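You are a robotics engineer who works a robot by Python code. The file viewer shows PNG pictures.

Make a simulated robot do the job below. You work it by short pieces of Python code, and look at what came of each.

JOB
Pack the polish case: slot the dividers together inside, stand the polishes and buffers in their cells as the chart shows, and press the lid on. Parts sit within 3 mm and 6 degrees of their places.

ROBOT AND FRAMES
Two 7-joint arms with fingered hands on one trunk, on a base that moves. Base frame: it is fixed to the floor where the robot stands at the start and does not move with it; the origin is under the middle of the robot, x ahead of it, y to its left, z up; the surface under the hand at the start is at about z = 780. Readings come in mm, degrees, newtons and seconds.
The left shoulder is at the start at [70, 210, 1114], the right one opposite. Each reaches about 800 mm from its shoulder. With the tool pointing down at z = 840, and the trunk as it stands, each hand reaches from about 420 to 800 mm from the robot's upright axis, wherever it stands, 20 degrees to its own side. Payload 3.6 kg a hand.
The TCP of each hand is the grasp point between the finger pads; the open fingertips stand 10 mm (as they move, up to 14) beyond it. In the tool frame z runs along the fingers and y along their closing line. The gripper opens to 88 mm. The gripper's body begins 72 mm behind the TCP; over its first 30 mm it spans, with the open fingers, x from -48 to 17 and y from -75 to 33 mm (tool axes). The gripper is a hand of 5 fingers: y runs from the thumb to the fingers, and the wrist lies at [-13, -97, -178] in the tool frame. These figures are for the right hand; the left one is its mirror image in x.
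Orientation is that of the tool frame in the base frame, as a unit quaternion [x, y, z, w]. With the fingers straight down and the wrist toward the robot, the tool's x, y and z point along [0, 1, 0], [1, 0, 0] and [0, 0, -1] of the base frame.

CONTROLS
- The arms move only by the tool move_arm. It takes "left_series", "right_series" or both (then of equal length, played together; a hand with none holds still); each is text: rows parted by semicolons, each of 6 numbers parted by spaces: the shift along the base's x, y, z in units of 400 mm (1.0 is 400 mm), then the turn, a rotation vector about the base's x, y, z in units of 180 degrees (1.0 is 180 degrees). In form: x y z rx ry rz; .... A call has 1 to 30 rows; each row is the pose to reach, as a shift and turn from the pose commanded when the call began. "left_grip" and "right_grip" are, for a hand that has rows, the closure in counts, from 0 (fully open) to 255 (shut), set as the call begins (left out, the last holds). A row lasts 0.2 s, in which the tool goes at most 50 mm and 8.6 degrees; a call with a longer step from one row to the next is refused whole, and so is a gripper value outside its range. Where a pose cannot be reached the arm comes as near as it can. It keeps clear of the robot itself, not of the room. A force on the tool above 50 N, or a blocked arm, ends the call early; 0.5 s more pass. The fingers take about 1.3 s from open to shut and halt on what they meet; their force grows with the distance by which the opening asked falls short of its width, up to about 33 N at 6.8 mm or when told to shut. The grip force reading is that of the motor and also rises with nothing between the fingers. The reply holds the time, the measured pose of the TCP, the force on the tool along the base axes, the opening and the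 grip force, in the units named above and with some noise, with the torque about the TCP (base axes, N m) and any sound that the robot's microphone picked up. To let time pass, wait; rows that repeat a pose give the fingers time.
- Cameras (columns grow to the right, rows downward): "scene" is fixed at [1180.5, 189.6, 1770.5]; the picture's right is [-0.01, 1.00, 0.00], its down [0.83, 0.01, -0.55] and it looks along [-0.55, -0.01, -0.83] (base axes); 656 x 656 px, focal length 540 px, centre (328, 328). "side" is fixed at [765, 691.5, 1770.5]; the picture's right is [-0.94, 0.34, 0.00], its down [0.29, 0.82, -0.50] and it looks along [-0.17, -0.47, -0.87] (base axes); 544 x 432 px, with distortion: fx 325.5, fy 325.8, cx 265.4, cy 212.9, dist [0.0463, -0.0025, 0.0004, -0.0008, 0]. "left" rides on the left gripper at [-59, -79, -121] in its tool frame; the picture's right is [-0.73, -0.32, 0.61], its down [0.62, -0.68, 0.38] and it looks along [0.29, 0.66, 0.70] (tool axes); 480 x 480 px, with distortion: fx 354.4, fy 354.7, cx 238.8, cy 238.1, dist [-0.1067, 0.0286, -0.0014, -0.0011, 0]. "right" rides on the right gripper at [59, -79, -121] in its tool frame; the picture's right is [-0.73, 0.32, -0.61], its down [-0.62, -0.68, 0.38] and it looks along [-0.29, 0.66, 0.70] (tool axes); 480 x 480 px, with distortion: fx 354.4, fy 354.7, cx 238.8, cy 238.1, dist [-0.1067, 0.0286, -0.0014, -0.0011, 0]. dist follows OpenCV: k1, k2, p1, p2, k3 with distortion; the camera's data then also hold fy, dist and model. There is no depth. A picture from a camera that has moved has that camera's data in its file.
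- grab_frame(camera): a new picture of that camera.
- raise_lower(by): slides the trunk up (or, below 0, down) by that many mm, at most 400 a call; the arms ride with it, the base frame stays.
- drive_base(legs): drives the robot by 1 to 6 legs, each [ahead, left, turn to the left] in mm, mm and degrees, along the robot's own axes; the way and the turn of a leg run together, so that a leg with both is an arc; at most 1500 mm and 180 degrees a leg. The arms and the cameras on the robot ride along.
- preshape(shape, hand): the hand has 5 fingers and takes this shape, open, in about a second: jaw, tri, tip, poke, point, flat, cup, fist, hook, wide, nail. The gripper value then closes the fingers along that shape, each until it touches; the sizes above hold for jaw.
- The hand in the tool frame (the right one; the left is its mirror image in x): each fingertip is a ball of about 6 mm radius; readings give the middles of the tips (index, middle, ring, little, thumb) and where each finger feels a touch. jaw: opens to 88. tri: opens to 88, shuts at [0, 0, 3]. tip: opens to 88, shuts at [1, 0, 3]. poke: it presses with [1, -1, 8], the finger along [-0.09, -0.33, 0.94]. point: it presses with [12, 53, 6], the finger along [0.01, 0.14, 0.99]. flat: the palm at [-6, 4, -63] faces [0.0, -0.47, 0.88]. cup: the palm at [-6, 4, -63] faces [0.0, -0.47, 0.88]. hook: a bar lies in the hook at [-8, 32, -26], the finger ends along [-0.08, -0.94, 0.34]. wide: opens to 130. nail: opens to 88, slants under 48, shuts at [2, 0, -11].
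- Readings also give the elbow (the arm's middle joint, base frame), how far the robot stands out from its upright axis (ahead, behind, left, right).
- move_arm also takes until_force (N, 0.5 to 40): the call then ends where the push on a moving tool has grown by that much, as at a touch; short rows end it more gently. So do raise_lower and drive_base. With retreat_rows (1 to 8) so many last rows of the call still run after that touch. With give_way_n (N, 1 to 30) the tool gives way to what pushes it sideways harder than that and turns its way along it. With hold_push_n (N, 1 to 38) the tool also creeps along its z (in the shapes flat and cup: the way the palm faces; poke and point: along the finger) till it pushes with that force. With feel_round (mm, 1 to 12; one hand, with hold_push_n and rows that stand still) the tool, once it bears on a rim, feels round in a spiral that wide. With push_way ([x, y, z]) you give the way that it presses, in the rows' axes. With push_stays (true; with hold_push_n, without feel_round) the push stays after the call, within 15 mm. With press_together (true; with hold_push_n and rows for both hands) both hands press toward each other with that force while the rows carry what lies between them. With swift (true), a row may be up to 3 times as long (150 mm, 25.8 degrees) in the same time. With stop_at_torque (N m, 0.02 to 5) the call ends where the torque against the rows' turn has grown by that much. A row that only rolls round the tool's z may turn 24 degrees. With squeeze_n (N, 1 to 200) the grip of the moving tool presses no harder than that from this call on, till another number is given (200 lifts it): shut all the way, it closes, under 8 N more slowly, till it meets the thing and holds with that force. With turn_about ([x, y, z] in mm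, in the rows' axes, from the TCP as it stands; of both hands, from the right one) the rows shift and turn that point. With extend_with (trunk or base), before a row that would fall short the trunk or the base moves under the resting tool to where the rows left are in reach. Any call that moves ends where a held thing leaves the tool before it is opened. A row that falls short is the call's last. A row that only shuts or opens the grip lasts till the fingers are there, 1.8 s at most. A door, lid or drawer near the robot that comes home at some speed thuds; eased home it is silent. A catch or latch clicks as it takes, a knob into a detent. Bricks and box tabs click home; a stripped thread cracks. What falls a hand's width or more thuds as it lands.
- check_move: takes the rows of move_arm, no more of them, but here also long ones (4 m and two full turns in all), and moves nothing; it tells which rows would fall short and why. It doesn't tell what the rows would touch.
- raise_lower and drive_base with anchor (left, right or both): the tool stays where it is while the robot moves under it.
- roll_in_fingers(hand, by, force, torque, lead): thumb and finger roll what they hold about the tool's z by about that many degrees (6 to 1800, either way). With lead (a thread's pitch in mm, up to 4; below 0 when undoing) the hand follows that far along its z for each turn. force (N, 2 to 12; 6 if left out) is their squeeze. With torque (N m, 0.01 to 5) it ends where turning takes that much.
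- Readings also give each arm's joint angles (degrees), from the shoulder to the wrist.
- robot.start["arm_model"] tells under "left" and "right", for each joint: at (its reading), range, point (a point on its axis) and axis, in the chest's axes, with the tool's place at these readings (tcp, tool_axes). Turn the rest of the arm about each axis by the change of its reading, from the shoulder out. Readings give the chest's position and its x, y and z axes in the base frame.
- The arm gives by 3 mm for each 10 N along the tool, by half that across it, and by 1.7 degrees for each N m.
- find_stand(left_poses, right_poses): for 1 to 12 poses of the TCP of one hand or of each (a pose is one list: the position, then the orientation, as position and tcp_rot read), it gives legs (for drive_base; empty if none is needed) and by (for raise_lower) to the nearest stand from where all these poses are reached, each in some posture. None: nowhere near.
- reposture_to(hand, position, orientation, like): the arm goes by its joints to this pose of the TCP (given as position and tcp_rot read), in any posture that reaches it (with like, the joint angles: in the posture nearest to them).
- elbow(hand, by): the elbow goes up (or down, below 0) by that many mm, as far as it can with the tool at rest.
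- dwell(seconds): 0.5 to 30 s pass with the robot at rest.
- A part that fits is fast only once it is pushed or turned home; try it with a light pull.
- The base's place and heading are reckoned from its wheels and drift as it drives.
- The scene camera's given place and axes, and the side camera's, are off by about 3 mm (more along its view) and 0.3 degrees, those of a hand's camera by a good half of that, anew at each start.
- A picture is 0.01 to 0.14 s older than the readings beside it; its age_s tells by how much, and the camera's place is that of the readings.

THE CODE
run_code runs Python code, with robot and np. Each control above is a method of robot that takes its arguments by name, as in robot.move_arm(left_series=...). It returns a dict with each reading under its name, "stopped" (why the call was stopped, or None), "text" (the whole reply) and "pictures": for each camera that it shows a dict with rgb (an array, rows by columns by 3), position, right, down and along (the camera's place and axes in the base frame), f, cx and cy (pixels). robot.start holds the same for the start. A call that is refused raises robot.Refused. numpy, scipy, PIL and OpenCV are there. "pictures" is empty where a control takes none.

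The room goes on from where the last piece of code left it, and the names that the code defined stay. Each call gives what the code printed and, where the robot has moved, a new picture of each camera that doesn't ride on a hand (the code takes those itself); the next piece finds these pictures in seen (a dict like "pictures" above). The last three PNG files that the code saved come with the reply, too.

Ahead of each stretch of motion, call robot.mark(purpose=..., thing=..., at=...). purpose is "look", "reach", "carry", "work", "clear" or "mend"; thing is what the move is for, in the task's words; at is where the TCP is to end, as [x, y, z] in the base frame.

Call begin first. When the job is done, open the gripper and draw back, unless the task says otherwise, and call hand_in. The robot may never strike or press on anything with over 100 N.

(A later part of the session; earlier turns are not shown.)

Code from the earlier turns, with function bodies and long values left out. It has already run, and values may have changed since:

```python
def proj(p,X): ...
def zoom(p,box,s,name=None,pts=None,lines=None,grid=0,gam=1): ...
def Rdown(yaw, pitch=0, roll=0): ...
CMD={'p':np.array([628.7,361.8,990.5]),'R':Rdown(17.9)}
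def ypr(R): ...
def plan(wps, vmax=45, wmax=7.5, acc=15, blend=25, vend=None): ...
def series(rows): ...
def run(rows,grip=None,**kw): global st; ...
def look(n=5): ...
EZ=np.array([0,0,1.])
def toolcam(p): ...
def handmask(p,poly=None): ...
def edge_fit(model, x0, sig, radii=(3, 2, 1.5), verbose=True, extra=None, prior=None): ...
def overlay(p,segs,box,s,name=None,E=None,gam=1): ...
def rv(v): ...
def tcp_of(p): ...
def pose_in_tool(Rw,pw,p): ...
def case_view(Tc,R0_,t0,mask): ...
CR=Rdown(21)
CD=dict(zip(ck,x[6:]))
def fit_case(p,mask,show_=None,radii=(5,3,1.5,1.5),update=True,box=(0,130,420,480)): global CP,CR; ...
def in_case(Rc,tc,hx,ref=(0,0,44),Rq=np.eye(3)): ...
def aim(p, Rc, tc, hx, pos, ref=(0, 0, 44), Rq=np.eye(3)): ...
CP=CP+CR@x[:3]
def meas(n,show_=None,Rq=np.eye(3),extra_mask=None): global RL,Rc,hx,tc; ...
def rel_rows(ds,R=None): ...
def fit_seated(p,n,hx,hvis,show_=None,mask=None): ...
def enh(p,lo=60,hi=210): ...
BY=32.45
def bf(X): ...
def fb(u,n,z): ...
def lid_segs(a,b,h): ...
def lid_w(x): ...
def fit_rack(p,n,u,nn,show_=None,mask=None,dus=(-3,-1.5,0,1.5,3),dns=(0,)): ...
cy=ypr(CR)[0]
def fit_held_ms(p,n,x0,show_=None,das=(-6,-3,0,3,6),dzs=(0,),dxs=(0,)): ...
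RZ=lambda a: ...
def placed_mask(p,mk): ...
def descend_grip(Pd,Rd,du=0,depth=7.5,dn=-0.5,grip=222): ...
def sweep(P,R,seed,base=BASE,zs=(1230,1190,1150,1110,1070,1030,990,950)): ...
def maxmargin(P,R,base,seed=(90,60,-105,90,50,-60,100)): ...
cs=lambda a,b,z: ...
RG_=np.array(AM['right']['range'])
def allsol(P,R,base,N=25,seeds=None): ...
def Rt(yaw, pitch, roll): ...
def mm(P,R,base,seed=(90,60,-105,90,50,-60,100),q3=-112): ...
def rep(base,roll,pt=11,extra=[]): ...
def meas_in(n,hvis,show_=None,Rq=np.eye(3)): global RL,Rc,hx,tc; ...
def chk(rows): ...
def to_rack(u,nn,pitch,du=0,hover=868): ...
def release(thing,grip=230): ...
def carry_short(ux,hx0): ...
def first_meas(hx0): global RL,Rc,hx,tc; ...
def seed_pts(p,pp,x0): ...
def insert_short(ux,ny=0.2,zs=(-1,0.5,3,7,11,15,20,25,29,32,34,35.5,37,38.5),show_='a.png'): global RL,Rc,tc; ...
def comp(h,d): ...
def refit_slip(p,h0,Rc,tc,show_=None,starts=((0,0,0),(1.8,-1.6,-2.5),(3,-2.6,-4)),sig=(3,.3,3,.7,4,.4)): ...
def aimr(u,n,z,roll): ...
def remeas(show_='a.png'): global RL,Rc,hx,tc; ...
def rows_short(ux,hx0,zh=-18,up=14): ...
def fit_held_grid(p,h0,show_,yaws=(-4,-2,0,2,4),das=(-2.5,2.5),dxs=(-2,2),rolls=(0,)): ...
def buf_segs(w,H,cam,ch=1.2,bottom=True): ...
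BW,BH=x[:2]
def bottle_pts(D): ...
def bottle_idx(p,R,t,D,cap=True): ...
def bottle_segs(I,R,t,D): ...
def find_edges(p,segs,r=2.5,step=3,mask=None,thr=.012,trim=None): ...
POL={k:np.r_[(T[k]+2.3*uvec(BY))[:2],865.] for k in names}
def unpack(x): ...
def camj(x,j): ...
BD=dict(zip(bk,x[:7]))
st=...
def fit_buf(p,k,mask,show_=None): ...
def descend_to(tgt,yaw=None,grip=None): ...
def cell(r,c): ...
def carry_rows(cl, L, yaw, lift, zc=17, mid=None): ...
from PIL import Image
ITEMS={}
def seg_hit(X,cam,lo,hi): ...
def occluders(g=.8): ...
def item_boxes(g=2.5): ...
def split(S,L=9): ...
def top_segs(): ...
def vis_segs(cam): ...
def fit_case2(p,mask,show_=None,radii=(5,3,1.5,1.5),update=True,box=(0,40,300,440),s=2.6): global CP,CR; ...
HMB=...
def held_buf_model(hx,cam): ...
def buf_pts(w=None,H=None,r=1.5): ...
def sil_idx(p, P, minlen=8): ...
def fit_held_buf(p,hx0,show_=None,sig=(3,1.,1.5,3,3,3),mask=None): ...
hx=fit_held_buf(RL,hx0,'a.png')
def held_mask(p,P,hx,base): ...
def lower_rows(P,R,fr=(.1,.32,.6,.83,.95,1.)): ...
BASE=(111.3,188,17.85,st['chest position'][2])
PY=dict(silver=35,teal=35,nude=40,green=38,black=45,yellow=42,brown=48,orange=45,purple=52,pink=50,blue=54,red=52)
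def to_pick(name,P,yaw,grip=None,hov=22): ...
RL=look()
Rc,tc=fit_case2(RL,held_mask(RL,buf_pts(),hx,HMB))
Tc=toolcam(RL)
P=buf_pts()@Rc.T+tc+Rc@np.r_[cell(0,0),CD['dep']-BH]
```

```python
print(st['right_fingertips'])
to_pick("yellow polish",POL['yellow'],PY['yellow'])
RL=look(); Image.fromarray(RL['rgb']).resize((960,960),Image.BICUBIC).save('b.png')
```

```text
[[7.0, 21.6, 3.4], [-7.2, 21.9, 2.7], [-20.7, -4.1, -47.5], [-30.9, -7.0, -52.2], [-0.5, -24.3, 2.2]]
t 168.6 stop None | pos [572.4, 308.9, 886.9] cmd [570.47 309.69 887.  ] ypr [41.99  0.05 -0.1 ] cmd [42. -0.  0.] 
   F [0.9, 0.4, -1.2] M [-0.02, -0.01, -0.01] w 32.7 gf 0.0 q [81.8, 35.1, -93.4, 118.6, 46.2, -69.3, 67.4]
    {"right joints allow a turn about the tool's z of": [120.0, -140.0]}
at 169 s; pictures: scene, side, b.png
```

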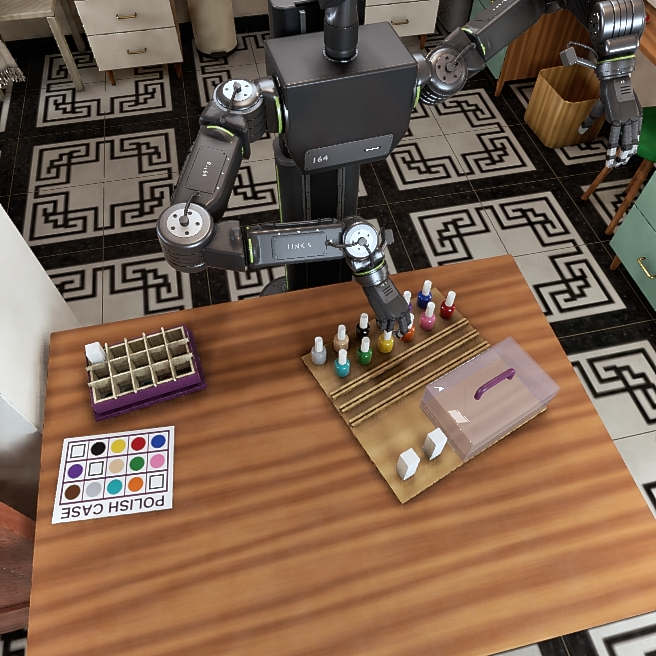

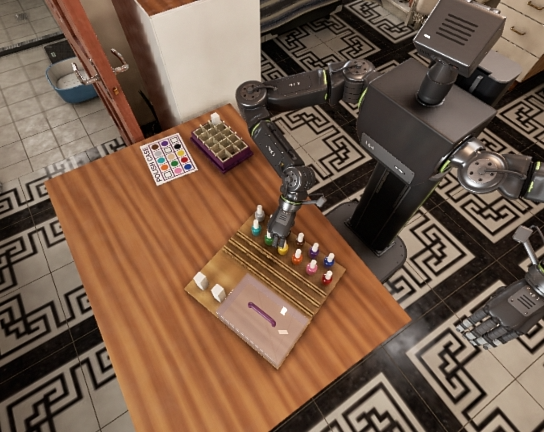

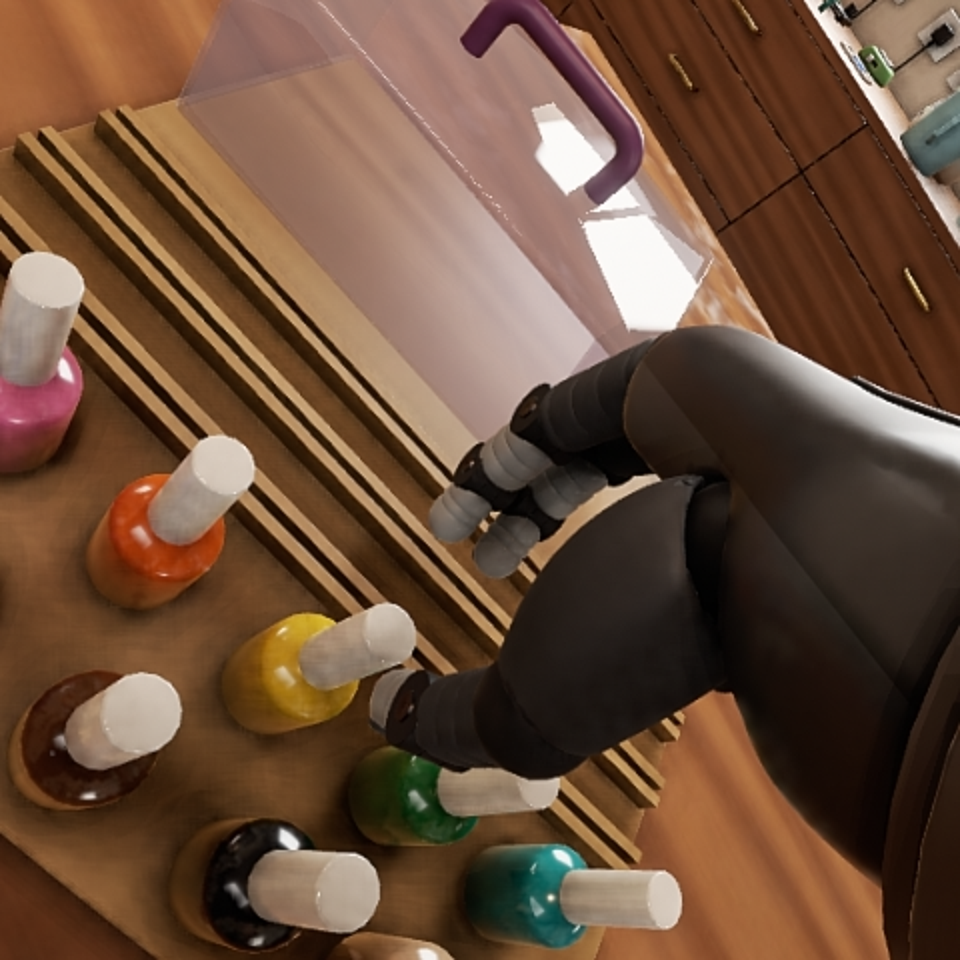

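```python
HM32=handmask(RL,[(480,205),(360,158),(322,168),(255,195),(225,228),(210,258),(222,275),(245,294),(258,296),(247,330),(205,331),(186,338),(181,358),(205,384),(245,390),(285,393),(335,356),(362,362),(385,395),(440,445),(445,480),(480,480)])
ONB=set(POL)
def fit_bottles(p,names,mask,show_=None,dims=False,box=(0,110,360,480)):
    global BD
    p=dict(p); p['fine']=1; Rz=Rdown(BY); keys=['R','H','hs','he','rc','hc']
    def Dof(x): 
        D=dict(BD)
        if dims: D.update({k:BD[k]+v for k,v in zip(keys,x[-6:])})
        return D
    n=len(names); x=np.zeros(3+2*n+(6 if dims else 0)); sig=[2,2,1]+[.7]*(2*n)+([.5,1,1,1,.3,1] if dims else [])
    pos=lambda x,i:POL[names[i]]+x[:3]+np.r_[x[3+2*i:5+2*i],0]
    for radii in((6,3),(2,1.5)):
        I=[bottle_idx(p,Rz,pos(x,i),Dof(x)) for i in range(n)]
        m=lambda x:[(p,sum([bottle_segs(I[i],Rz,pos(x,i),Dof(x)) for i in range(n)],[]),mask)]
        x,sd,Es=edge_fit(m,x,sig,radii,prior=0*x,verbose=radii[0]<5)
    print('common',x[:3],'sd',sd[:3],'own',x[3:3+2*n], 'dims',Dof(x) if dims else '')
    if show_: overlay(p,m(x)[0][1],box,2.7,show_,Es[0])
    return {k:pos(x,i) for i,k in enumerate(names)},Dof(x)
Q,D=fit_bottles(RL,['yellow','orange','brown','black','teal','pink','green'],HM32,'a.png',dims=True)
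t,R=tcp_of(RL); print(t, R.T@(Q['yellow']-t), st['right_fingertips'])
```

```text
n [637] med|r| [0.25]
common [ 0.28  1.07 -2.52] sd [0.37 0.26 0.45] own [-0.38  0.18  0.06 -0.16  0.2  -0.31 -0.    0.21  0.09  0.57  0.19 -0.74 -0.12  0.39] dims {'R': np.float64(15.218016917487247), 'H': np.float64(74.41641775067463), 'hs': np.float64(42.617481962617056), 'he': np.float64(4.286338239978331), 'rc': np.float64(7.632629270108083), 'hc': np.float64(34.723810391063765), 'fb': np.float64(1.88615185072172)}
[572.5  310.5  885.28] [ 1.8  -1.27 22.8 ] [[7.0, 21.6, 3.4], [-7.2, 22.5, 3.0], [-20.6, -6.2, -46.5], [-30.9, -7.0, -52.2], [-0.5, -24.3, 2.2]]
at 169 s; pictures: a.png
```

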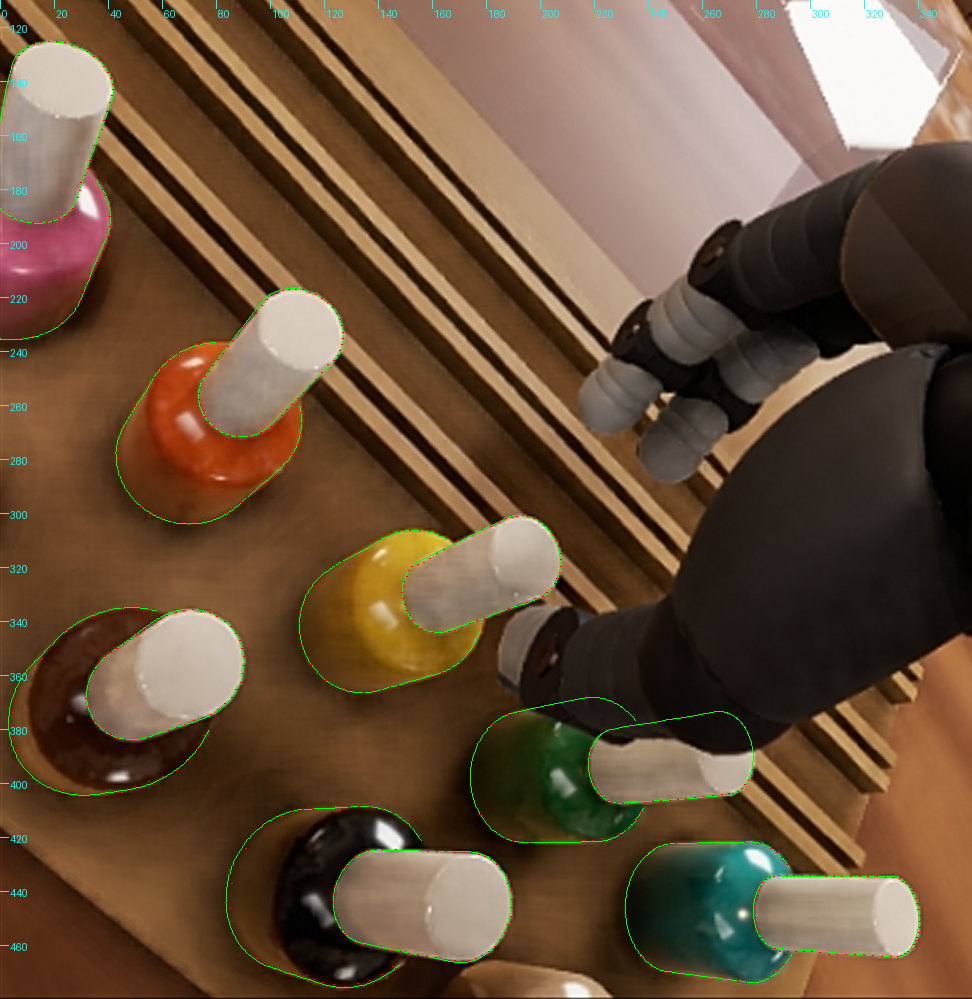

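```python
BD=D
def grasp_cap(Pc,name,off=(0,-.5,-4.5),sq=8):
    t,R=tcp_of(RL); d=Pc-(t+R@np.array(off)); h=np.array([d[0],d[1],0])
    run(rel_rows([h*min(1,f*3)+EZ*d[2]*f for f in (.2,.55,.85,1)]))
    run([(CMD['p'],CMD['R'])],grip=255,squeeze_n=sq)
grasp_cap(Q['yellow'],'yellow')
print(st['right_fingertips'])
RL=look(); zoom(RL,(100,210,320,400),4.5,'a.png',grid=20)
```

```text
t 169.9 stop None | pos [569.2, 310.4, 859.1] cmd [568.71 310.46 859.7 ] ypr [41.99  0.05 -0.1 ] cmd [42. -0.  0.] 
   F [-0.1, 0.9, 1.0] M [-0.01, -0.03, 0.01] w 32.7 gf 0.1 q [78.4, 34.6, -94.9, 117.6, 41.8, -67.8, 68.5]
    {"right joints allow a turn about the tool's z of": [120.0, -140.0]}
t 171.8 stop None | pos [569.1, 310.3, 859.0] cmd [568.71 310.46 859.7 ] ypr [41.99  0.05 -0.1 ] cmd [42. -0.  0.] 
   F [1.1, -0.7, 0.2] M [0.01, 0.02, -0.03] w 6.8 gf 8.0 q [78.4, 34.7, -95.0, 117.6, 41.7, -67.8, 68.5]
    {'right_mean force': [-0.06, 0.17, 0.05], 'right_touch': [[5.1, 4.1, 3.5], [-4.5, 4.7, 4.3], None, None, [1.0, -7.5, 1.4]], "right joints allow a turn about the tool's z of": [120.0, -140.0]}
[[7.8, 7.2, 3.6], [-8.8, 7.9, 4.0], [-20.4, -6.2, -51.1], [-30.3, -5.5, -56.5], [-0.2, -12.9, 1.9]]
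at 172 s; pictures: scene, side, a.png
```

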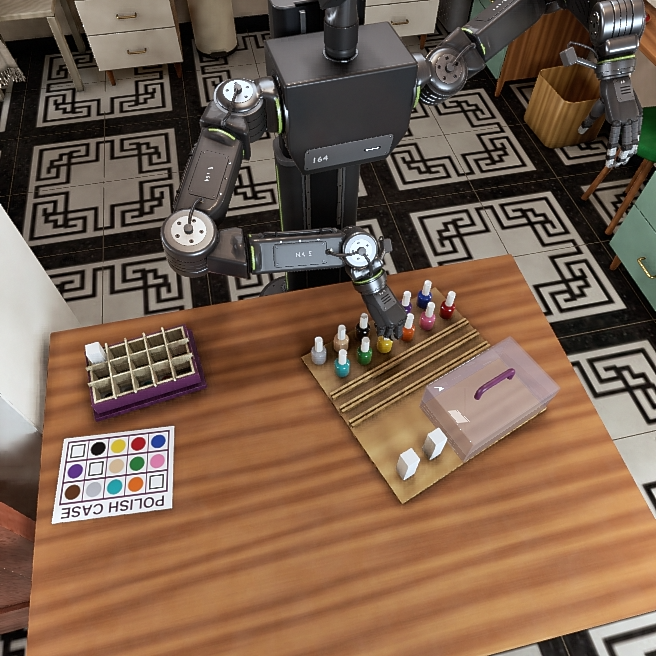

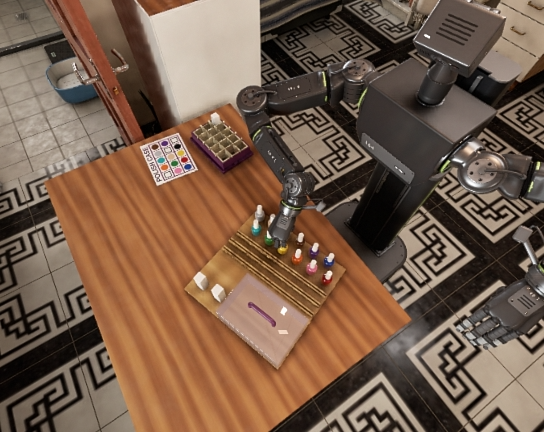

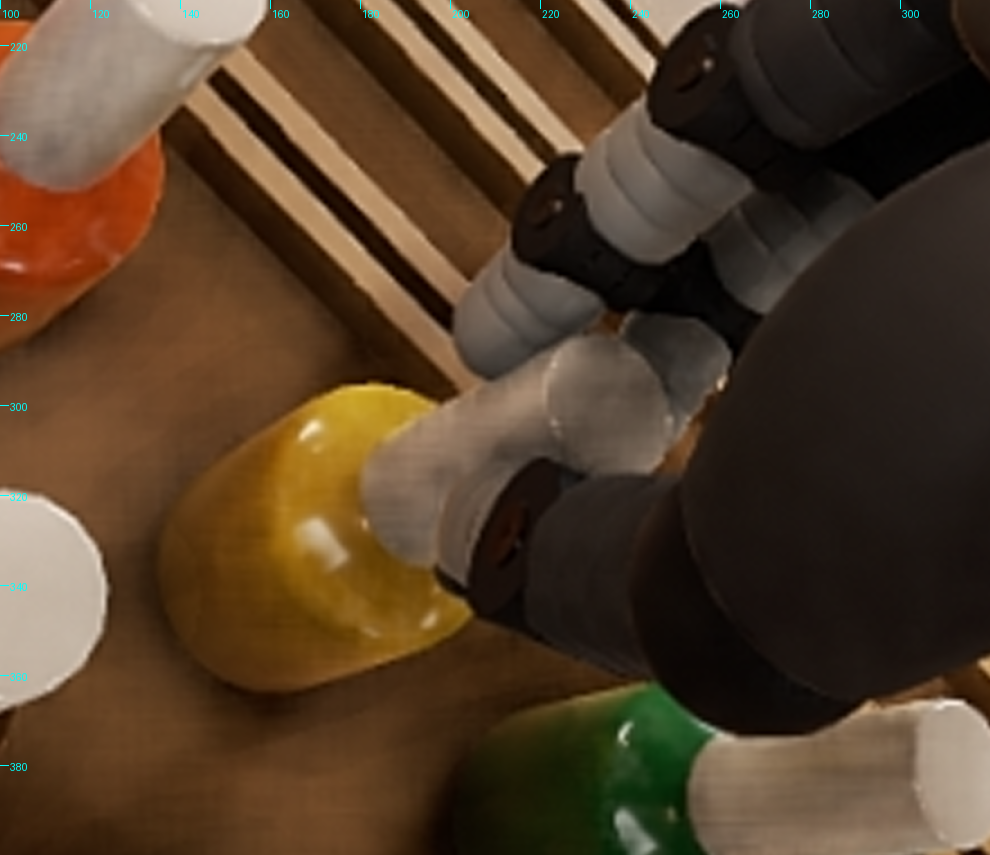

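```python
MFC=handmask(RL,[(480,205),(360,158),(322,168),(300,215),(296,248),(262,285),(252,300),(248,314),(228,314),(219,310),(205,318),(196,328),(194,340),(206,352),(240,364),(262,378),(285,378),(335,356),(362,362),(385,395),(440,445),(445,480),(480,480)])
HMC=handmask(RL,[(480,205),(360,158),(322,168),(250,203),(212,243),(196,280),(205,298),(196,328),(192,340),(206,354),(240,366),(262,380),(285,380),(335,358),(362,364),(385,395),(440,445),(445,480),(480,480)])
def fit_held_bot(p,hx0,show_=None,sig=(1.,1.,1.5,3,3),mask=None,radii0=(6,3)):
    Tc=toolcam(p); Tc['fine']=1; x=np.array(hx0[:5],float); mask=MFC if mask is None else mask
    Rr=lambda x:rv(np.r_[x[3:5],0])
    for radii in(radii0,(2,1.5)):
        I=bottle_idx(Tc,Rr(x),x[:3],BD)
        m=lambda x:[(Tc,bottle_segs(I,Rr(x),x[:3],BD),mask)]
        x,sd,Es=edge_fit(m,x,sig,radii,prior=hx0[:5],verbose=radii[0]<2.5)
    print('held',x,'sd',sd,'foot',x[:3]+Rr(x)@[0,0,BD['H']])
    if show_: overlay(Tc,m(x)[0][1],(110,250,280,390),5,show_,Es[0])
    return np.r_[x,0]
HB0=np.array([0,-.8,-4,0,0,0.])
hx=fit_held_bot(RL,HB0,'a.png')
```

```text
n [91] med|r| [0.22]
held [-0.11 -0.21 -6.6   0.56 -1.45] sd [0.24 0.35 0.44 0.21 0.15] foot [-2.   -0.93 67.79]
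at 172 s; pictures: a.png
```

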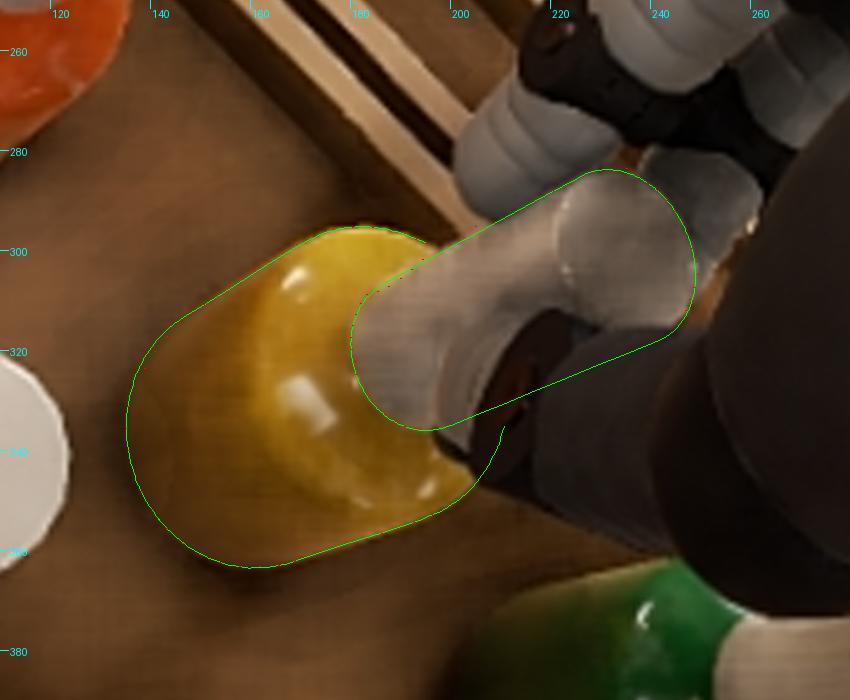

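```python
def to_cell(name,rc,hx,H,yaw=None,zc=17,top=None,bias=(0,0)):
    yaw=cy if yaw is None else yaw
    p0=CMD['p'].copy(); y0=ypr(CMD['R'])[0]; R_=Rdown(yaw)
    foot=hx[:3]+rv(hx[3:6])@[0,0,H]
    P_=CP+CR@np.r_[cell(*rc)+bias,-zc]-R_@foot
    zt=top or (CP[2]+41+8+foot[2])
    w=[(p0+EZ*92,CMD['R'],30),(np.array([max(672,.5*(p0[0]+P_[0])+25),.5*(p0[1]+P_[1])+30,max(zt,p0[2]+92)+4]),Rdown(.5*(y0+yaw)),200),(np.r_[P_[:2],zt+4],R_,22),(P_,R_)]
    rows=plan(w,acc=12)
    if chk(rows):
        robot.mark(purpose="carry",thing=name,at=list(P_-EZ*(zc+33.5))); run(rows); return True
def bot_pts(): return np.concatenate(bottle_pts(BD))
def see_bot(hx0,showh='a.png',showc='b.png'):
    global RL,hx,Rc,tc
    RL=look(); hx=fit_held_bot(RL,hx0,showh)
    B,C=bottle_pts(BD); mk=held_mask(RL,C,hx,held_mask(RL,B,hx,HMC))
    Rc,tc=fit_case2(RL,mk,showc)
    in_case(Rc,tc,hx,ref=(0,0,BD['H']))
to_cell("yellow polish",(0,2),hx,BD['H'])
see_bot(hx); print(cell(0,2))
```

```text
t 176.7 stop None | pos [606.6, -200.8, 913.9] cmd [ 604.61 -200.38  913.42] ypr [21.1   0.32 -0.06] cmd [20.94  0.    0.  ] 
   F [-0.3, 0.5, 0.3] M [0.03, 0.0, -0.01] w 6.7 gf 8.0 q [89.5, 114.7, -95.6, 112.8, 91.8, -47.2, -6.9]
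    {'right_touch': [[5.2, 4.3, 2.3], [-5.1, 4.8, 4.8], None, None, [0.2, -8.9, 2.3]], "right joints allow a turn about the tool's z of": [70.0, -60.0]}
n [96] med|r| [0.24]
held [-0.35 -0.65 -6.92  1.94  0.88] sd [0.25 0.36 0.44 0.21 0.16] foot [ 0.8  -3.17 67.45]
n [834] med|r| [0.15]
case d [ 1.26  0.44  0.07  0.06 -0.2   0.15] sd [0.02 0.04 0.07 0.05 0.05 0.02] world [ 639.92 -187.69  828.56] [20.75 -0.06 -0.2 ]
part in case [  0.19 -38.04 -17.63] rot [ 1.54  0.85 -0.49]
[  0. -38.]
at 177 s; pictures: scene, side, a.png, b.png
```

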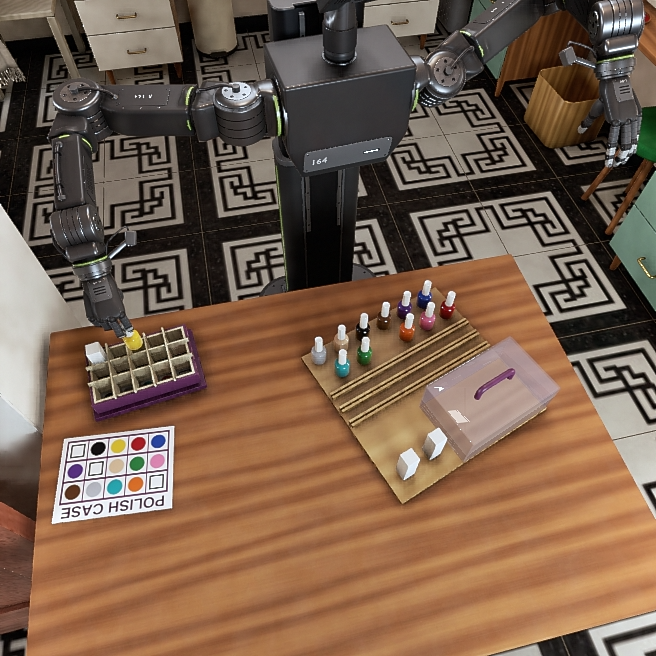

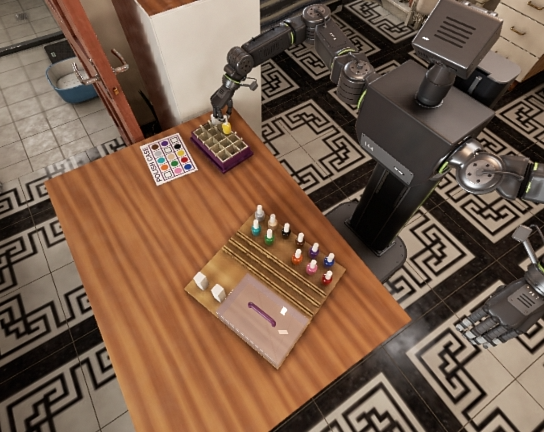

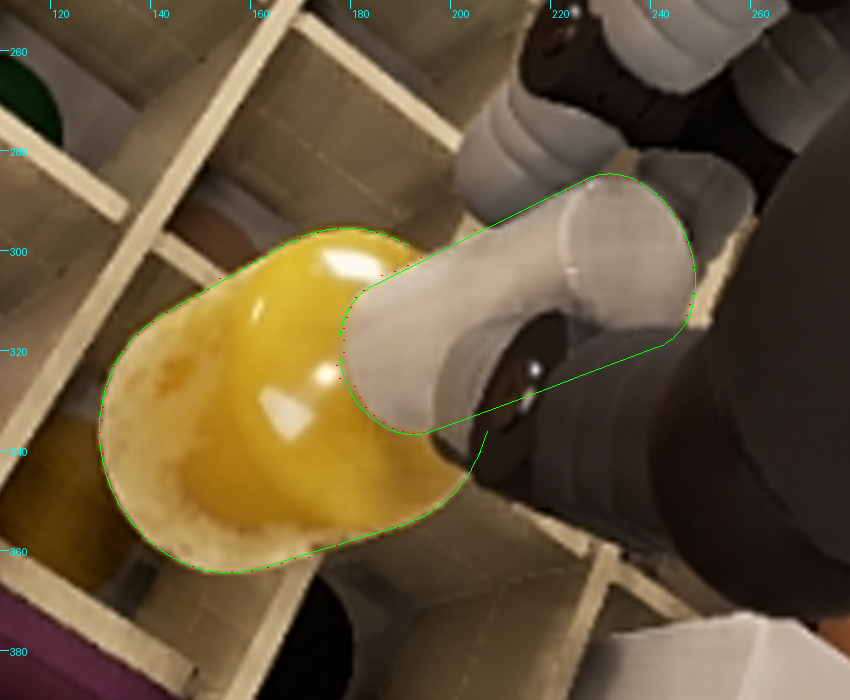

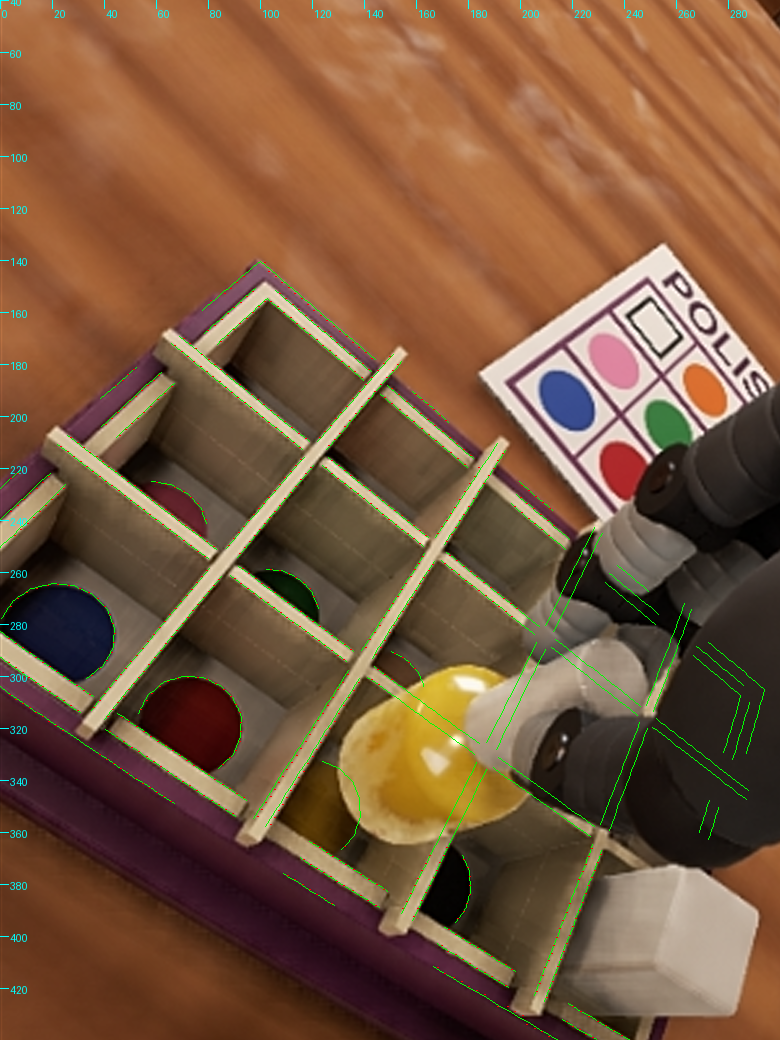

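```python
def set_down(rc,H,bias=(0,0),over=1.2):
    Rp=Rc.T@rv(hx[3:6]); psi=np.degrees(np.arctan2(Rp[1,0]-Rp[0,1],Rp[0,0]+Rp[1,1]))
    Rq=rv([0,0,psi]) if H>73.5 else rv([0,0,90*round(psi/90)])
    P_,R_=aim(RL,Rc,tc,hx,np.r_[cell(*rc)+bias,CD['dep']+over],ref=(0,0,H),Rq=Rq)
    rows=lower_rows(P_,R_,fr=(.03,.09,.18,.28,.375,.47,.565,.66,.755,.84,.9,.94,.965,.985,1.))
    z0=CMD['p'][2]; run(rows,until_force=3.5); print('went down',z0-CMD['p'][2],'of',z0-P_[2])
def see_set(H,show_=None):
    global RL,Rc,tc
    RL=look()
    if H>73.5:
        B,C=bottle_pts(BD); mk=held_mask(RL,C,hx,held_mask(RL,B,hx,HMC))
    else: mk=held_mask(RL,buf_pts(),hx,HMB)
    Rc,tc=fit_case2(RL,mk); Rp,pp=in_case(Rc,tc,hx,ref=(0,0,H))
    if show_:
        Tc=toolcam(RL); R=rv(hx[3:6])
        if H>73.5: S=bottle_segs(bottle_idx(Tc,R,hx[:3],BD),R,hx[:3],BD)
        else: P=buf_pts()@R.T+hx[:3]; S=[(P[a],P[b]) for a,b in sil_idx(Tc,P)]
        overlay(Tc,S,(80,220,330,440),4,show_)
    return pp
set_down((0,2),BD['H']); see_set(BD['H'],'a.png')
```

```text
t 180.2 stop stopped in row 15 (right hand): the force on the tool changed by as much as was asked; the commanded pose now lies on the row's line, as far along as the tool got | pos [602.8, -199.5, 864.5] cmd [ 602.8 -199.5  864.5] ypr [21.21  1.51 -1.19] cmd [21.21  1.51 -1.19] 
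   F [-0.4, 0.2, -0.7] M [0.02, 0.0, 0.01] w 7.1 gf 7.9 q [88.2, 114.1, -104.3, 112.7, 87.1, -36.6, -6.1]
    {'right_touch': [[4.7, 4.3, 2.9], [-4.8, 5.5, 4.3], None, None, [0.7, -8.6, 2.5]], "right joints allow a turn about the tool's z of": [70.0, -80.0], 'stopped in row 15 (right hand)': "the force on the tool changed by as much as was asked; the commanded pose now lies on the row's line, as far along as the tool got"}
went down 48.92220729337396 of 52.513532512592064
n [862] med|r| [0.16]
case d [ 0.37  0.16  0.15 -0.04 -0.32  0.09] sd [0.02 0.04 0.05 0.03 0.04 0.02] world [ 639.94 -187.3   828.42] [20.66  0.04 -0.32]
part in case [  1.45 -39.31  31.25] rot [ 0.58 -0.02 -0.52]
at 180 s; pictures: scene, side, a.png
```

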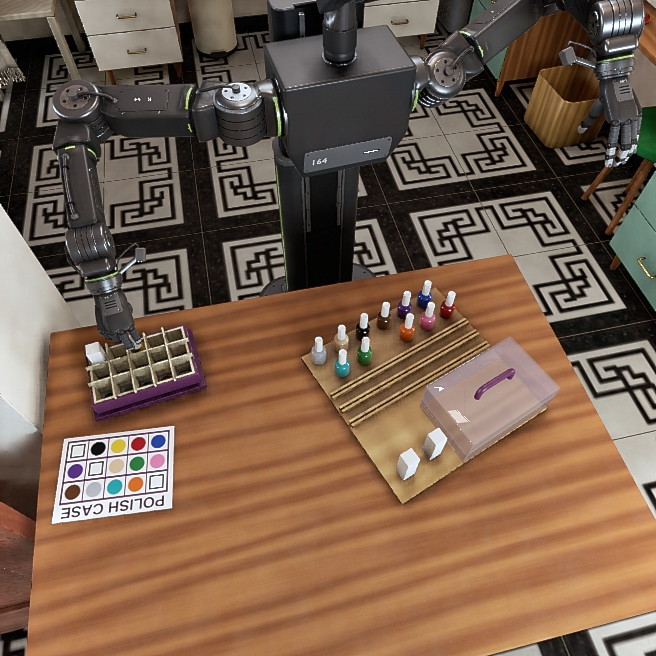

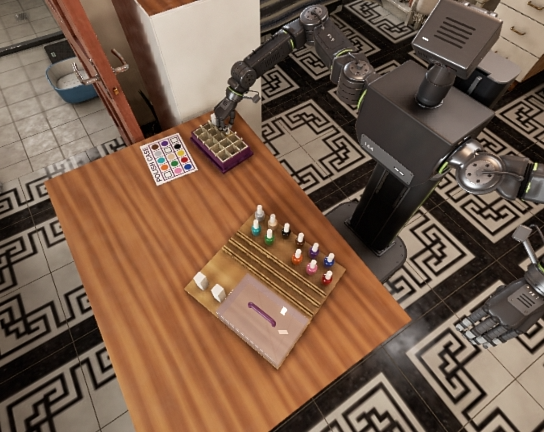

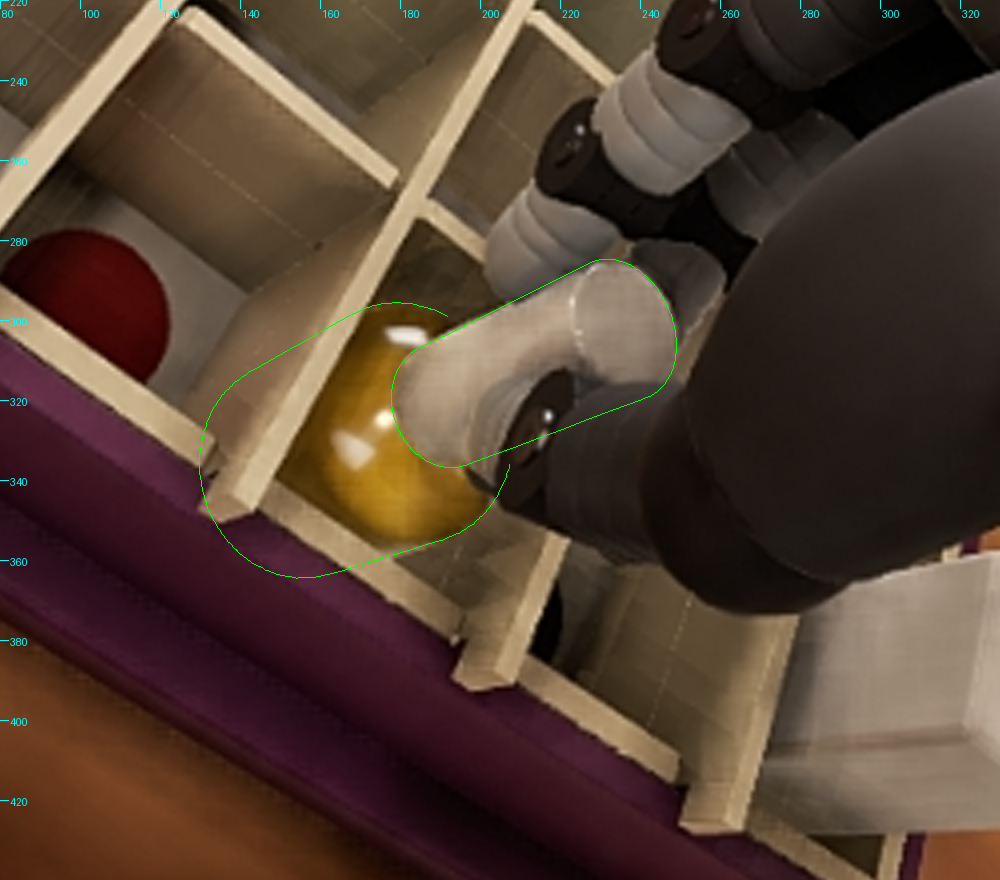

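```python
HM23=handmask(RL,[(480,205),(360,158),(322,168),(255,195),(220,232),(203,266),(215,284),(240,300),(256,300),(247,323),(205,322),(188,333),(184,354),(205,374),(245,384),(285,388),(335,356),(362,362),(385,395),(440,445),(445,480),(480,480)])
def let_go(name,rc,kind='bot',grip=188):
    release(name,grip=grip); ITEMS[rc]=kind
    ok='right_touch' not in st
    if not ok: print('STILL TOUCHING')
    return ok
def visible(p,mask):
    out=[]
    for k in ONB:
        uv=proj(p,np.array([POL[k],POL[k]-EZ*60]))
        if (uv>8).all() and (uv<472).all() and not mask[int(uv[0,1]),int(uv[0,0])]: out.append(k)
    return out
def see_pick(name,show_='a.png'):
    global RL,Q
    RL=look(); names=sorted(set(visible(RL,HM23))|{name})
    Q,_=fit_bottles(RL,names,HM23,show_)
    t,R=tcp_of(RL); v=R.T@(Q[name]-t); print(names,'cap in tool',v); return v
ONB.discard('yellow')
if let_go("yellow polish",(0,2)):
    R1=look(); zoom(R1,(80,220,330,440),3.5,'b.png')
    to_pick("black polish",POL['black'],PY['black'])
    v=see_pick('black')
```

```text
t 181.9 stop None | pos [604.0, -200.6, 863.7] cmd [ 602.8 -199.5  864.5] ypr [21.21  1.41 -1.25] cmd [21.21  1.51 -1.19] 
   F [-0.1, -0.9, 0.4] M [-0.01, -0.01, -0.01] w 23.2 gf 0.1 q [88.2, 114.2, -104.4, 112.7, 87.1, -36.5, -6.1]
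    {'right_mean force': [0.03, 0.2, 0.22], "right joints allow a turn about the tool's z of": [70.0, -80.0]}
t 186.1 stop None | pos [541.2, 262.2, 886.8] cmd [541.41 261.72 887.  ] ypr [44.61  0.12  0.3 ] cmd [45.  0. -0.] 
   F [-0.3, 0.3, 0.0] M [0.04, -0.01, -0.02] w 23.2 gf 0.1 q [84.1, 44.7, -95.9, 130.8, 46.0, -68.3, 68.3]
    {"right joints allow a turn about the tool's z of": [140.0, -170.0]}
n [667] med|r| [0.24]
common [ 0.15  1.1  -0.31] sd [0.26 0.25 0.14] own [-0.19  0.24  0.17 -0.37 -0.17  0.42 -0.   -0.13  0.14 -0.77 -0.03 -0.72  0.09  0.72  0.01  0.74] dims 
['black', 'brown', 'nude', 'orange', 'pink', 'purple', 'silver', 'teal'] cap in tool [ 0.17  0.02 22.82]
at 186 s; pictures: scene, side, b.png, a.png
```

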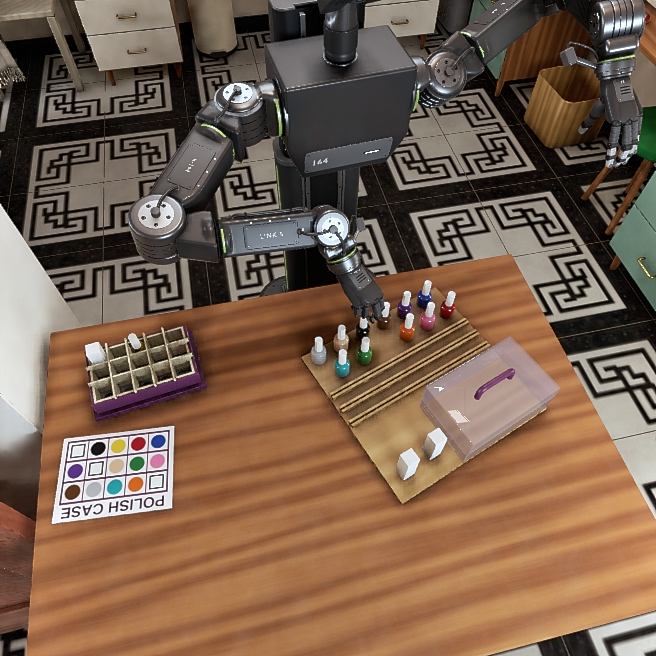

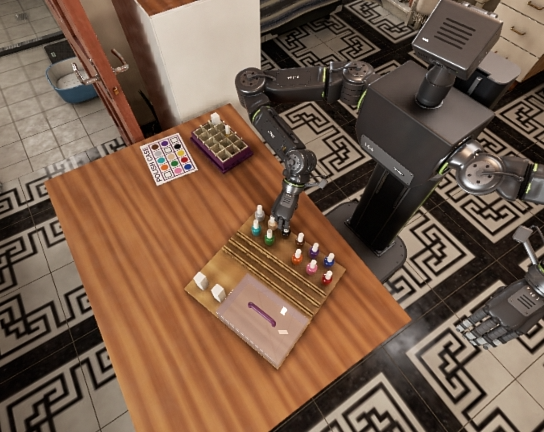

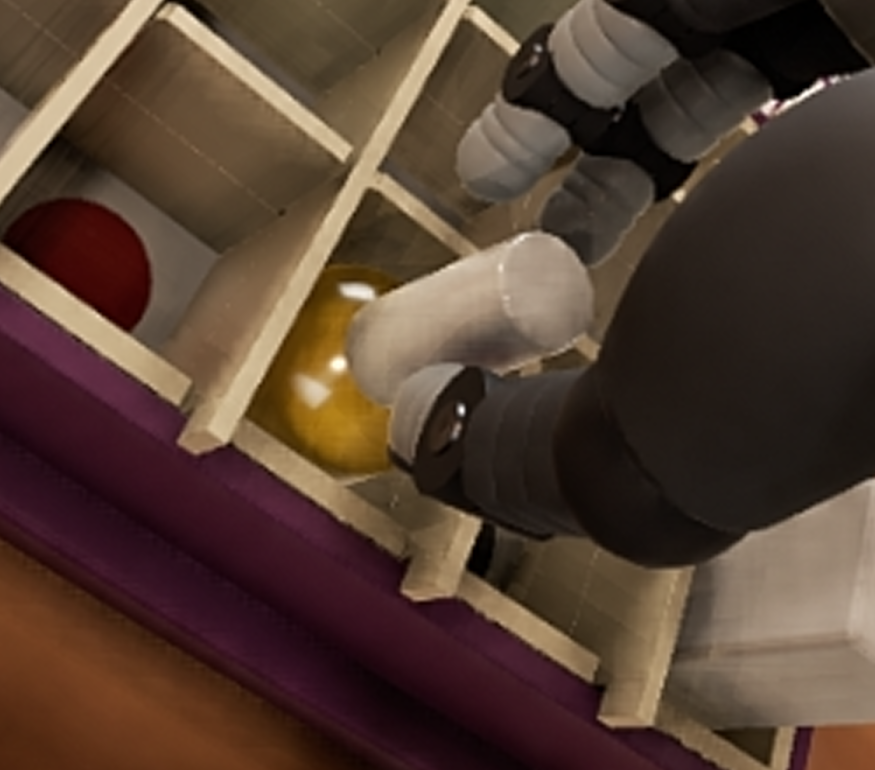

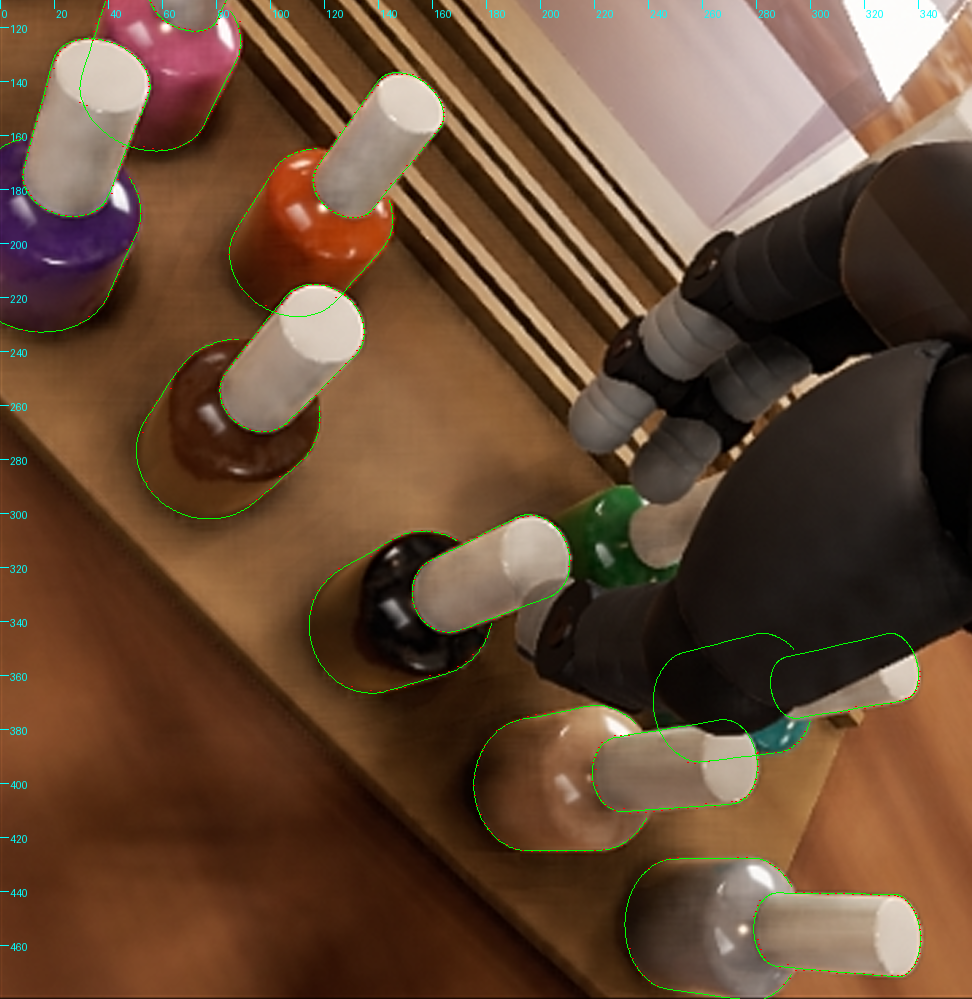

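```python
HB0=np.array([0,-.5,-5,0,0,0.])
_fhb=fit_held_bot
def fit_held_bot(p,hx0,show_=None,sig=(1.,.7,.6,3,3),mask=None,radii0=(6,3)):
    h=np.array(hx0,float); h[:2]=HB0[:2]; h[2]=ZG
    return _fhb(p,h,show_,sig,mask,radii0)
grasp_cap(Q['black'],'black',off=(0,-.5,-4))
ZG=-4.6
RL=look(); hx=fit_held_bot(RL,HB0); print(st['right_fingertips'])
tch=st.get('right_touch',[None]*5)
if all(tch[i] is not None for i in(0,1,4)) and np.abs(hx[3:5]).max()<5:
    ONB.discard('black')
    to_cell("black polish",(0,1),np.r_[hx[:3],1.2,0,0],BD['H'],bias=(0,-.5))
    see_bot(hx); print(cell(0,1))
```

```text
t 187.4 stop None | pos [541.8, 262.6, 859.5] cmd [541.64 262.31 860.19] ypr [44.61  0.02  0.26] cmd [45.  0. -0.] 
   F [0.0, 0.8, -0.9] M [0.0, 0.02, 0.03] w 23.2 gf 0.1 q [80.1, 44.3, -98.3, 129.0, 40.2, -66.0, 69.3]
    {"right joints allow a turn about the tool's z of": [130.0, -200.0]}
t 189.1 stop None | pos [541.5, 262.5, 859.1] cmd [541.64 262.31 860.19] ypr [44.61  0.12  0.3 ] cmd [45.  0. -0.] 
   F [-0.3, 1.1, 0.5] M [0.0, 0.02, 0.02] w 8.6 gf 7.9 q [80.1, 44.3, -98.3, 129.1, 40.1, -66.1, 69.4]
    {'right_mean force': [-0.04, 0.05, 0.14], 'right_touch': [[6.8, 6.2, 2.9], [-4.8, 5.4, 2.9], None, None, [0.2, -7.0, 2.1]], "right joints allow a turn about the tool's z of": [130.0, -200.0]}
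n [83] med|r| [0.28]
held [ 0.75  1.41 -5.29  1.62 -0.85] sd [0.21 0.31 0.37 0.22 0.17] foot [-0.36 -0.69 69.09]
[[7.7, 8.9, 4.5], [-7.0, 7.6, 3.6], [-20.9, -5.6, -51.4], [-29.8, -6.4, -56.0], [-0.1, -12.3, 2.2]]
t 193.9 stop None | pos [618.8, -241.4, 913.2] cmd [ 617.73 -237.09  914.53] ypr [20.94  0.22  0.29] cmd [20.94 -0.   -0.  ] 
   F [-0.6, 0.0, -0.3] M [-0.01, -0.01, 0.0] w 6.9 gf 7.9 q [92.7, 113.6, -96.9, 103.6, 98.2, -49.9, -16.8]
    {'right_touch': [[5.0, 6.2, 3.8], [-5.0, 5.6, 2.8], None, None, [0.1, -6.7, 2.4]], "right joints allow a turn about the tool's z of": [70.0, -50.0]}
n [93] med|r| [0.31]
held [ 0.73  1.72 -4.8   2.59 -1.98] sd [0.21 0.31 0.38 0.2  0.14] foot [-1.84 -1.65 69.5 ]
n [798] med|r| [0.13]
case d [-1.37 -0.05 -0.61  0.02 -0.03 -0.26] sd [0.02 0.04 0.08 0.05 0.05 0.03] world [ 640.37 -188.59  829.03] [20.93 -0.02 -0.03]
part in case [-43.07 -40.58 -16.15] rot [ 2.31 -1.82 -0.  ]
[-38. -38.]
at 194 s; pictures: scene, side, a.png, b.png
```

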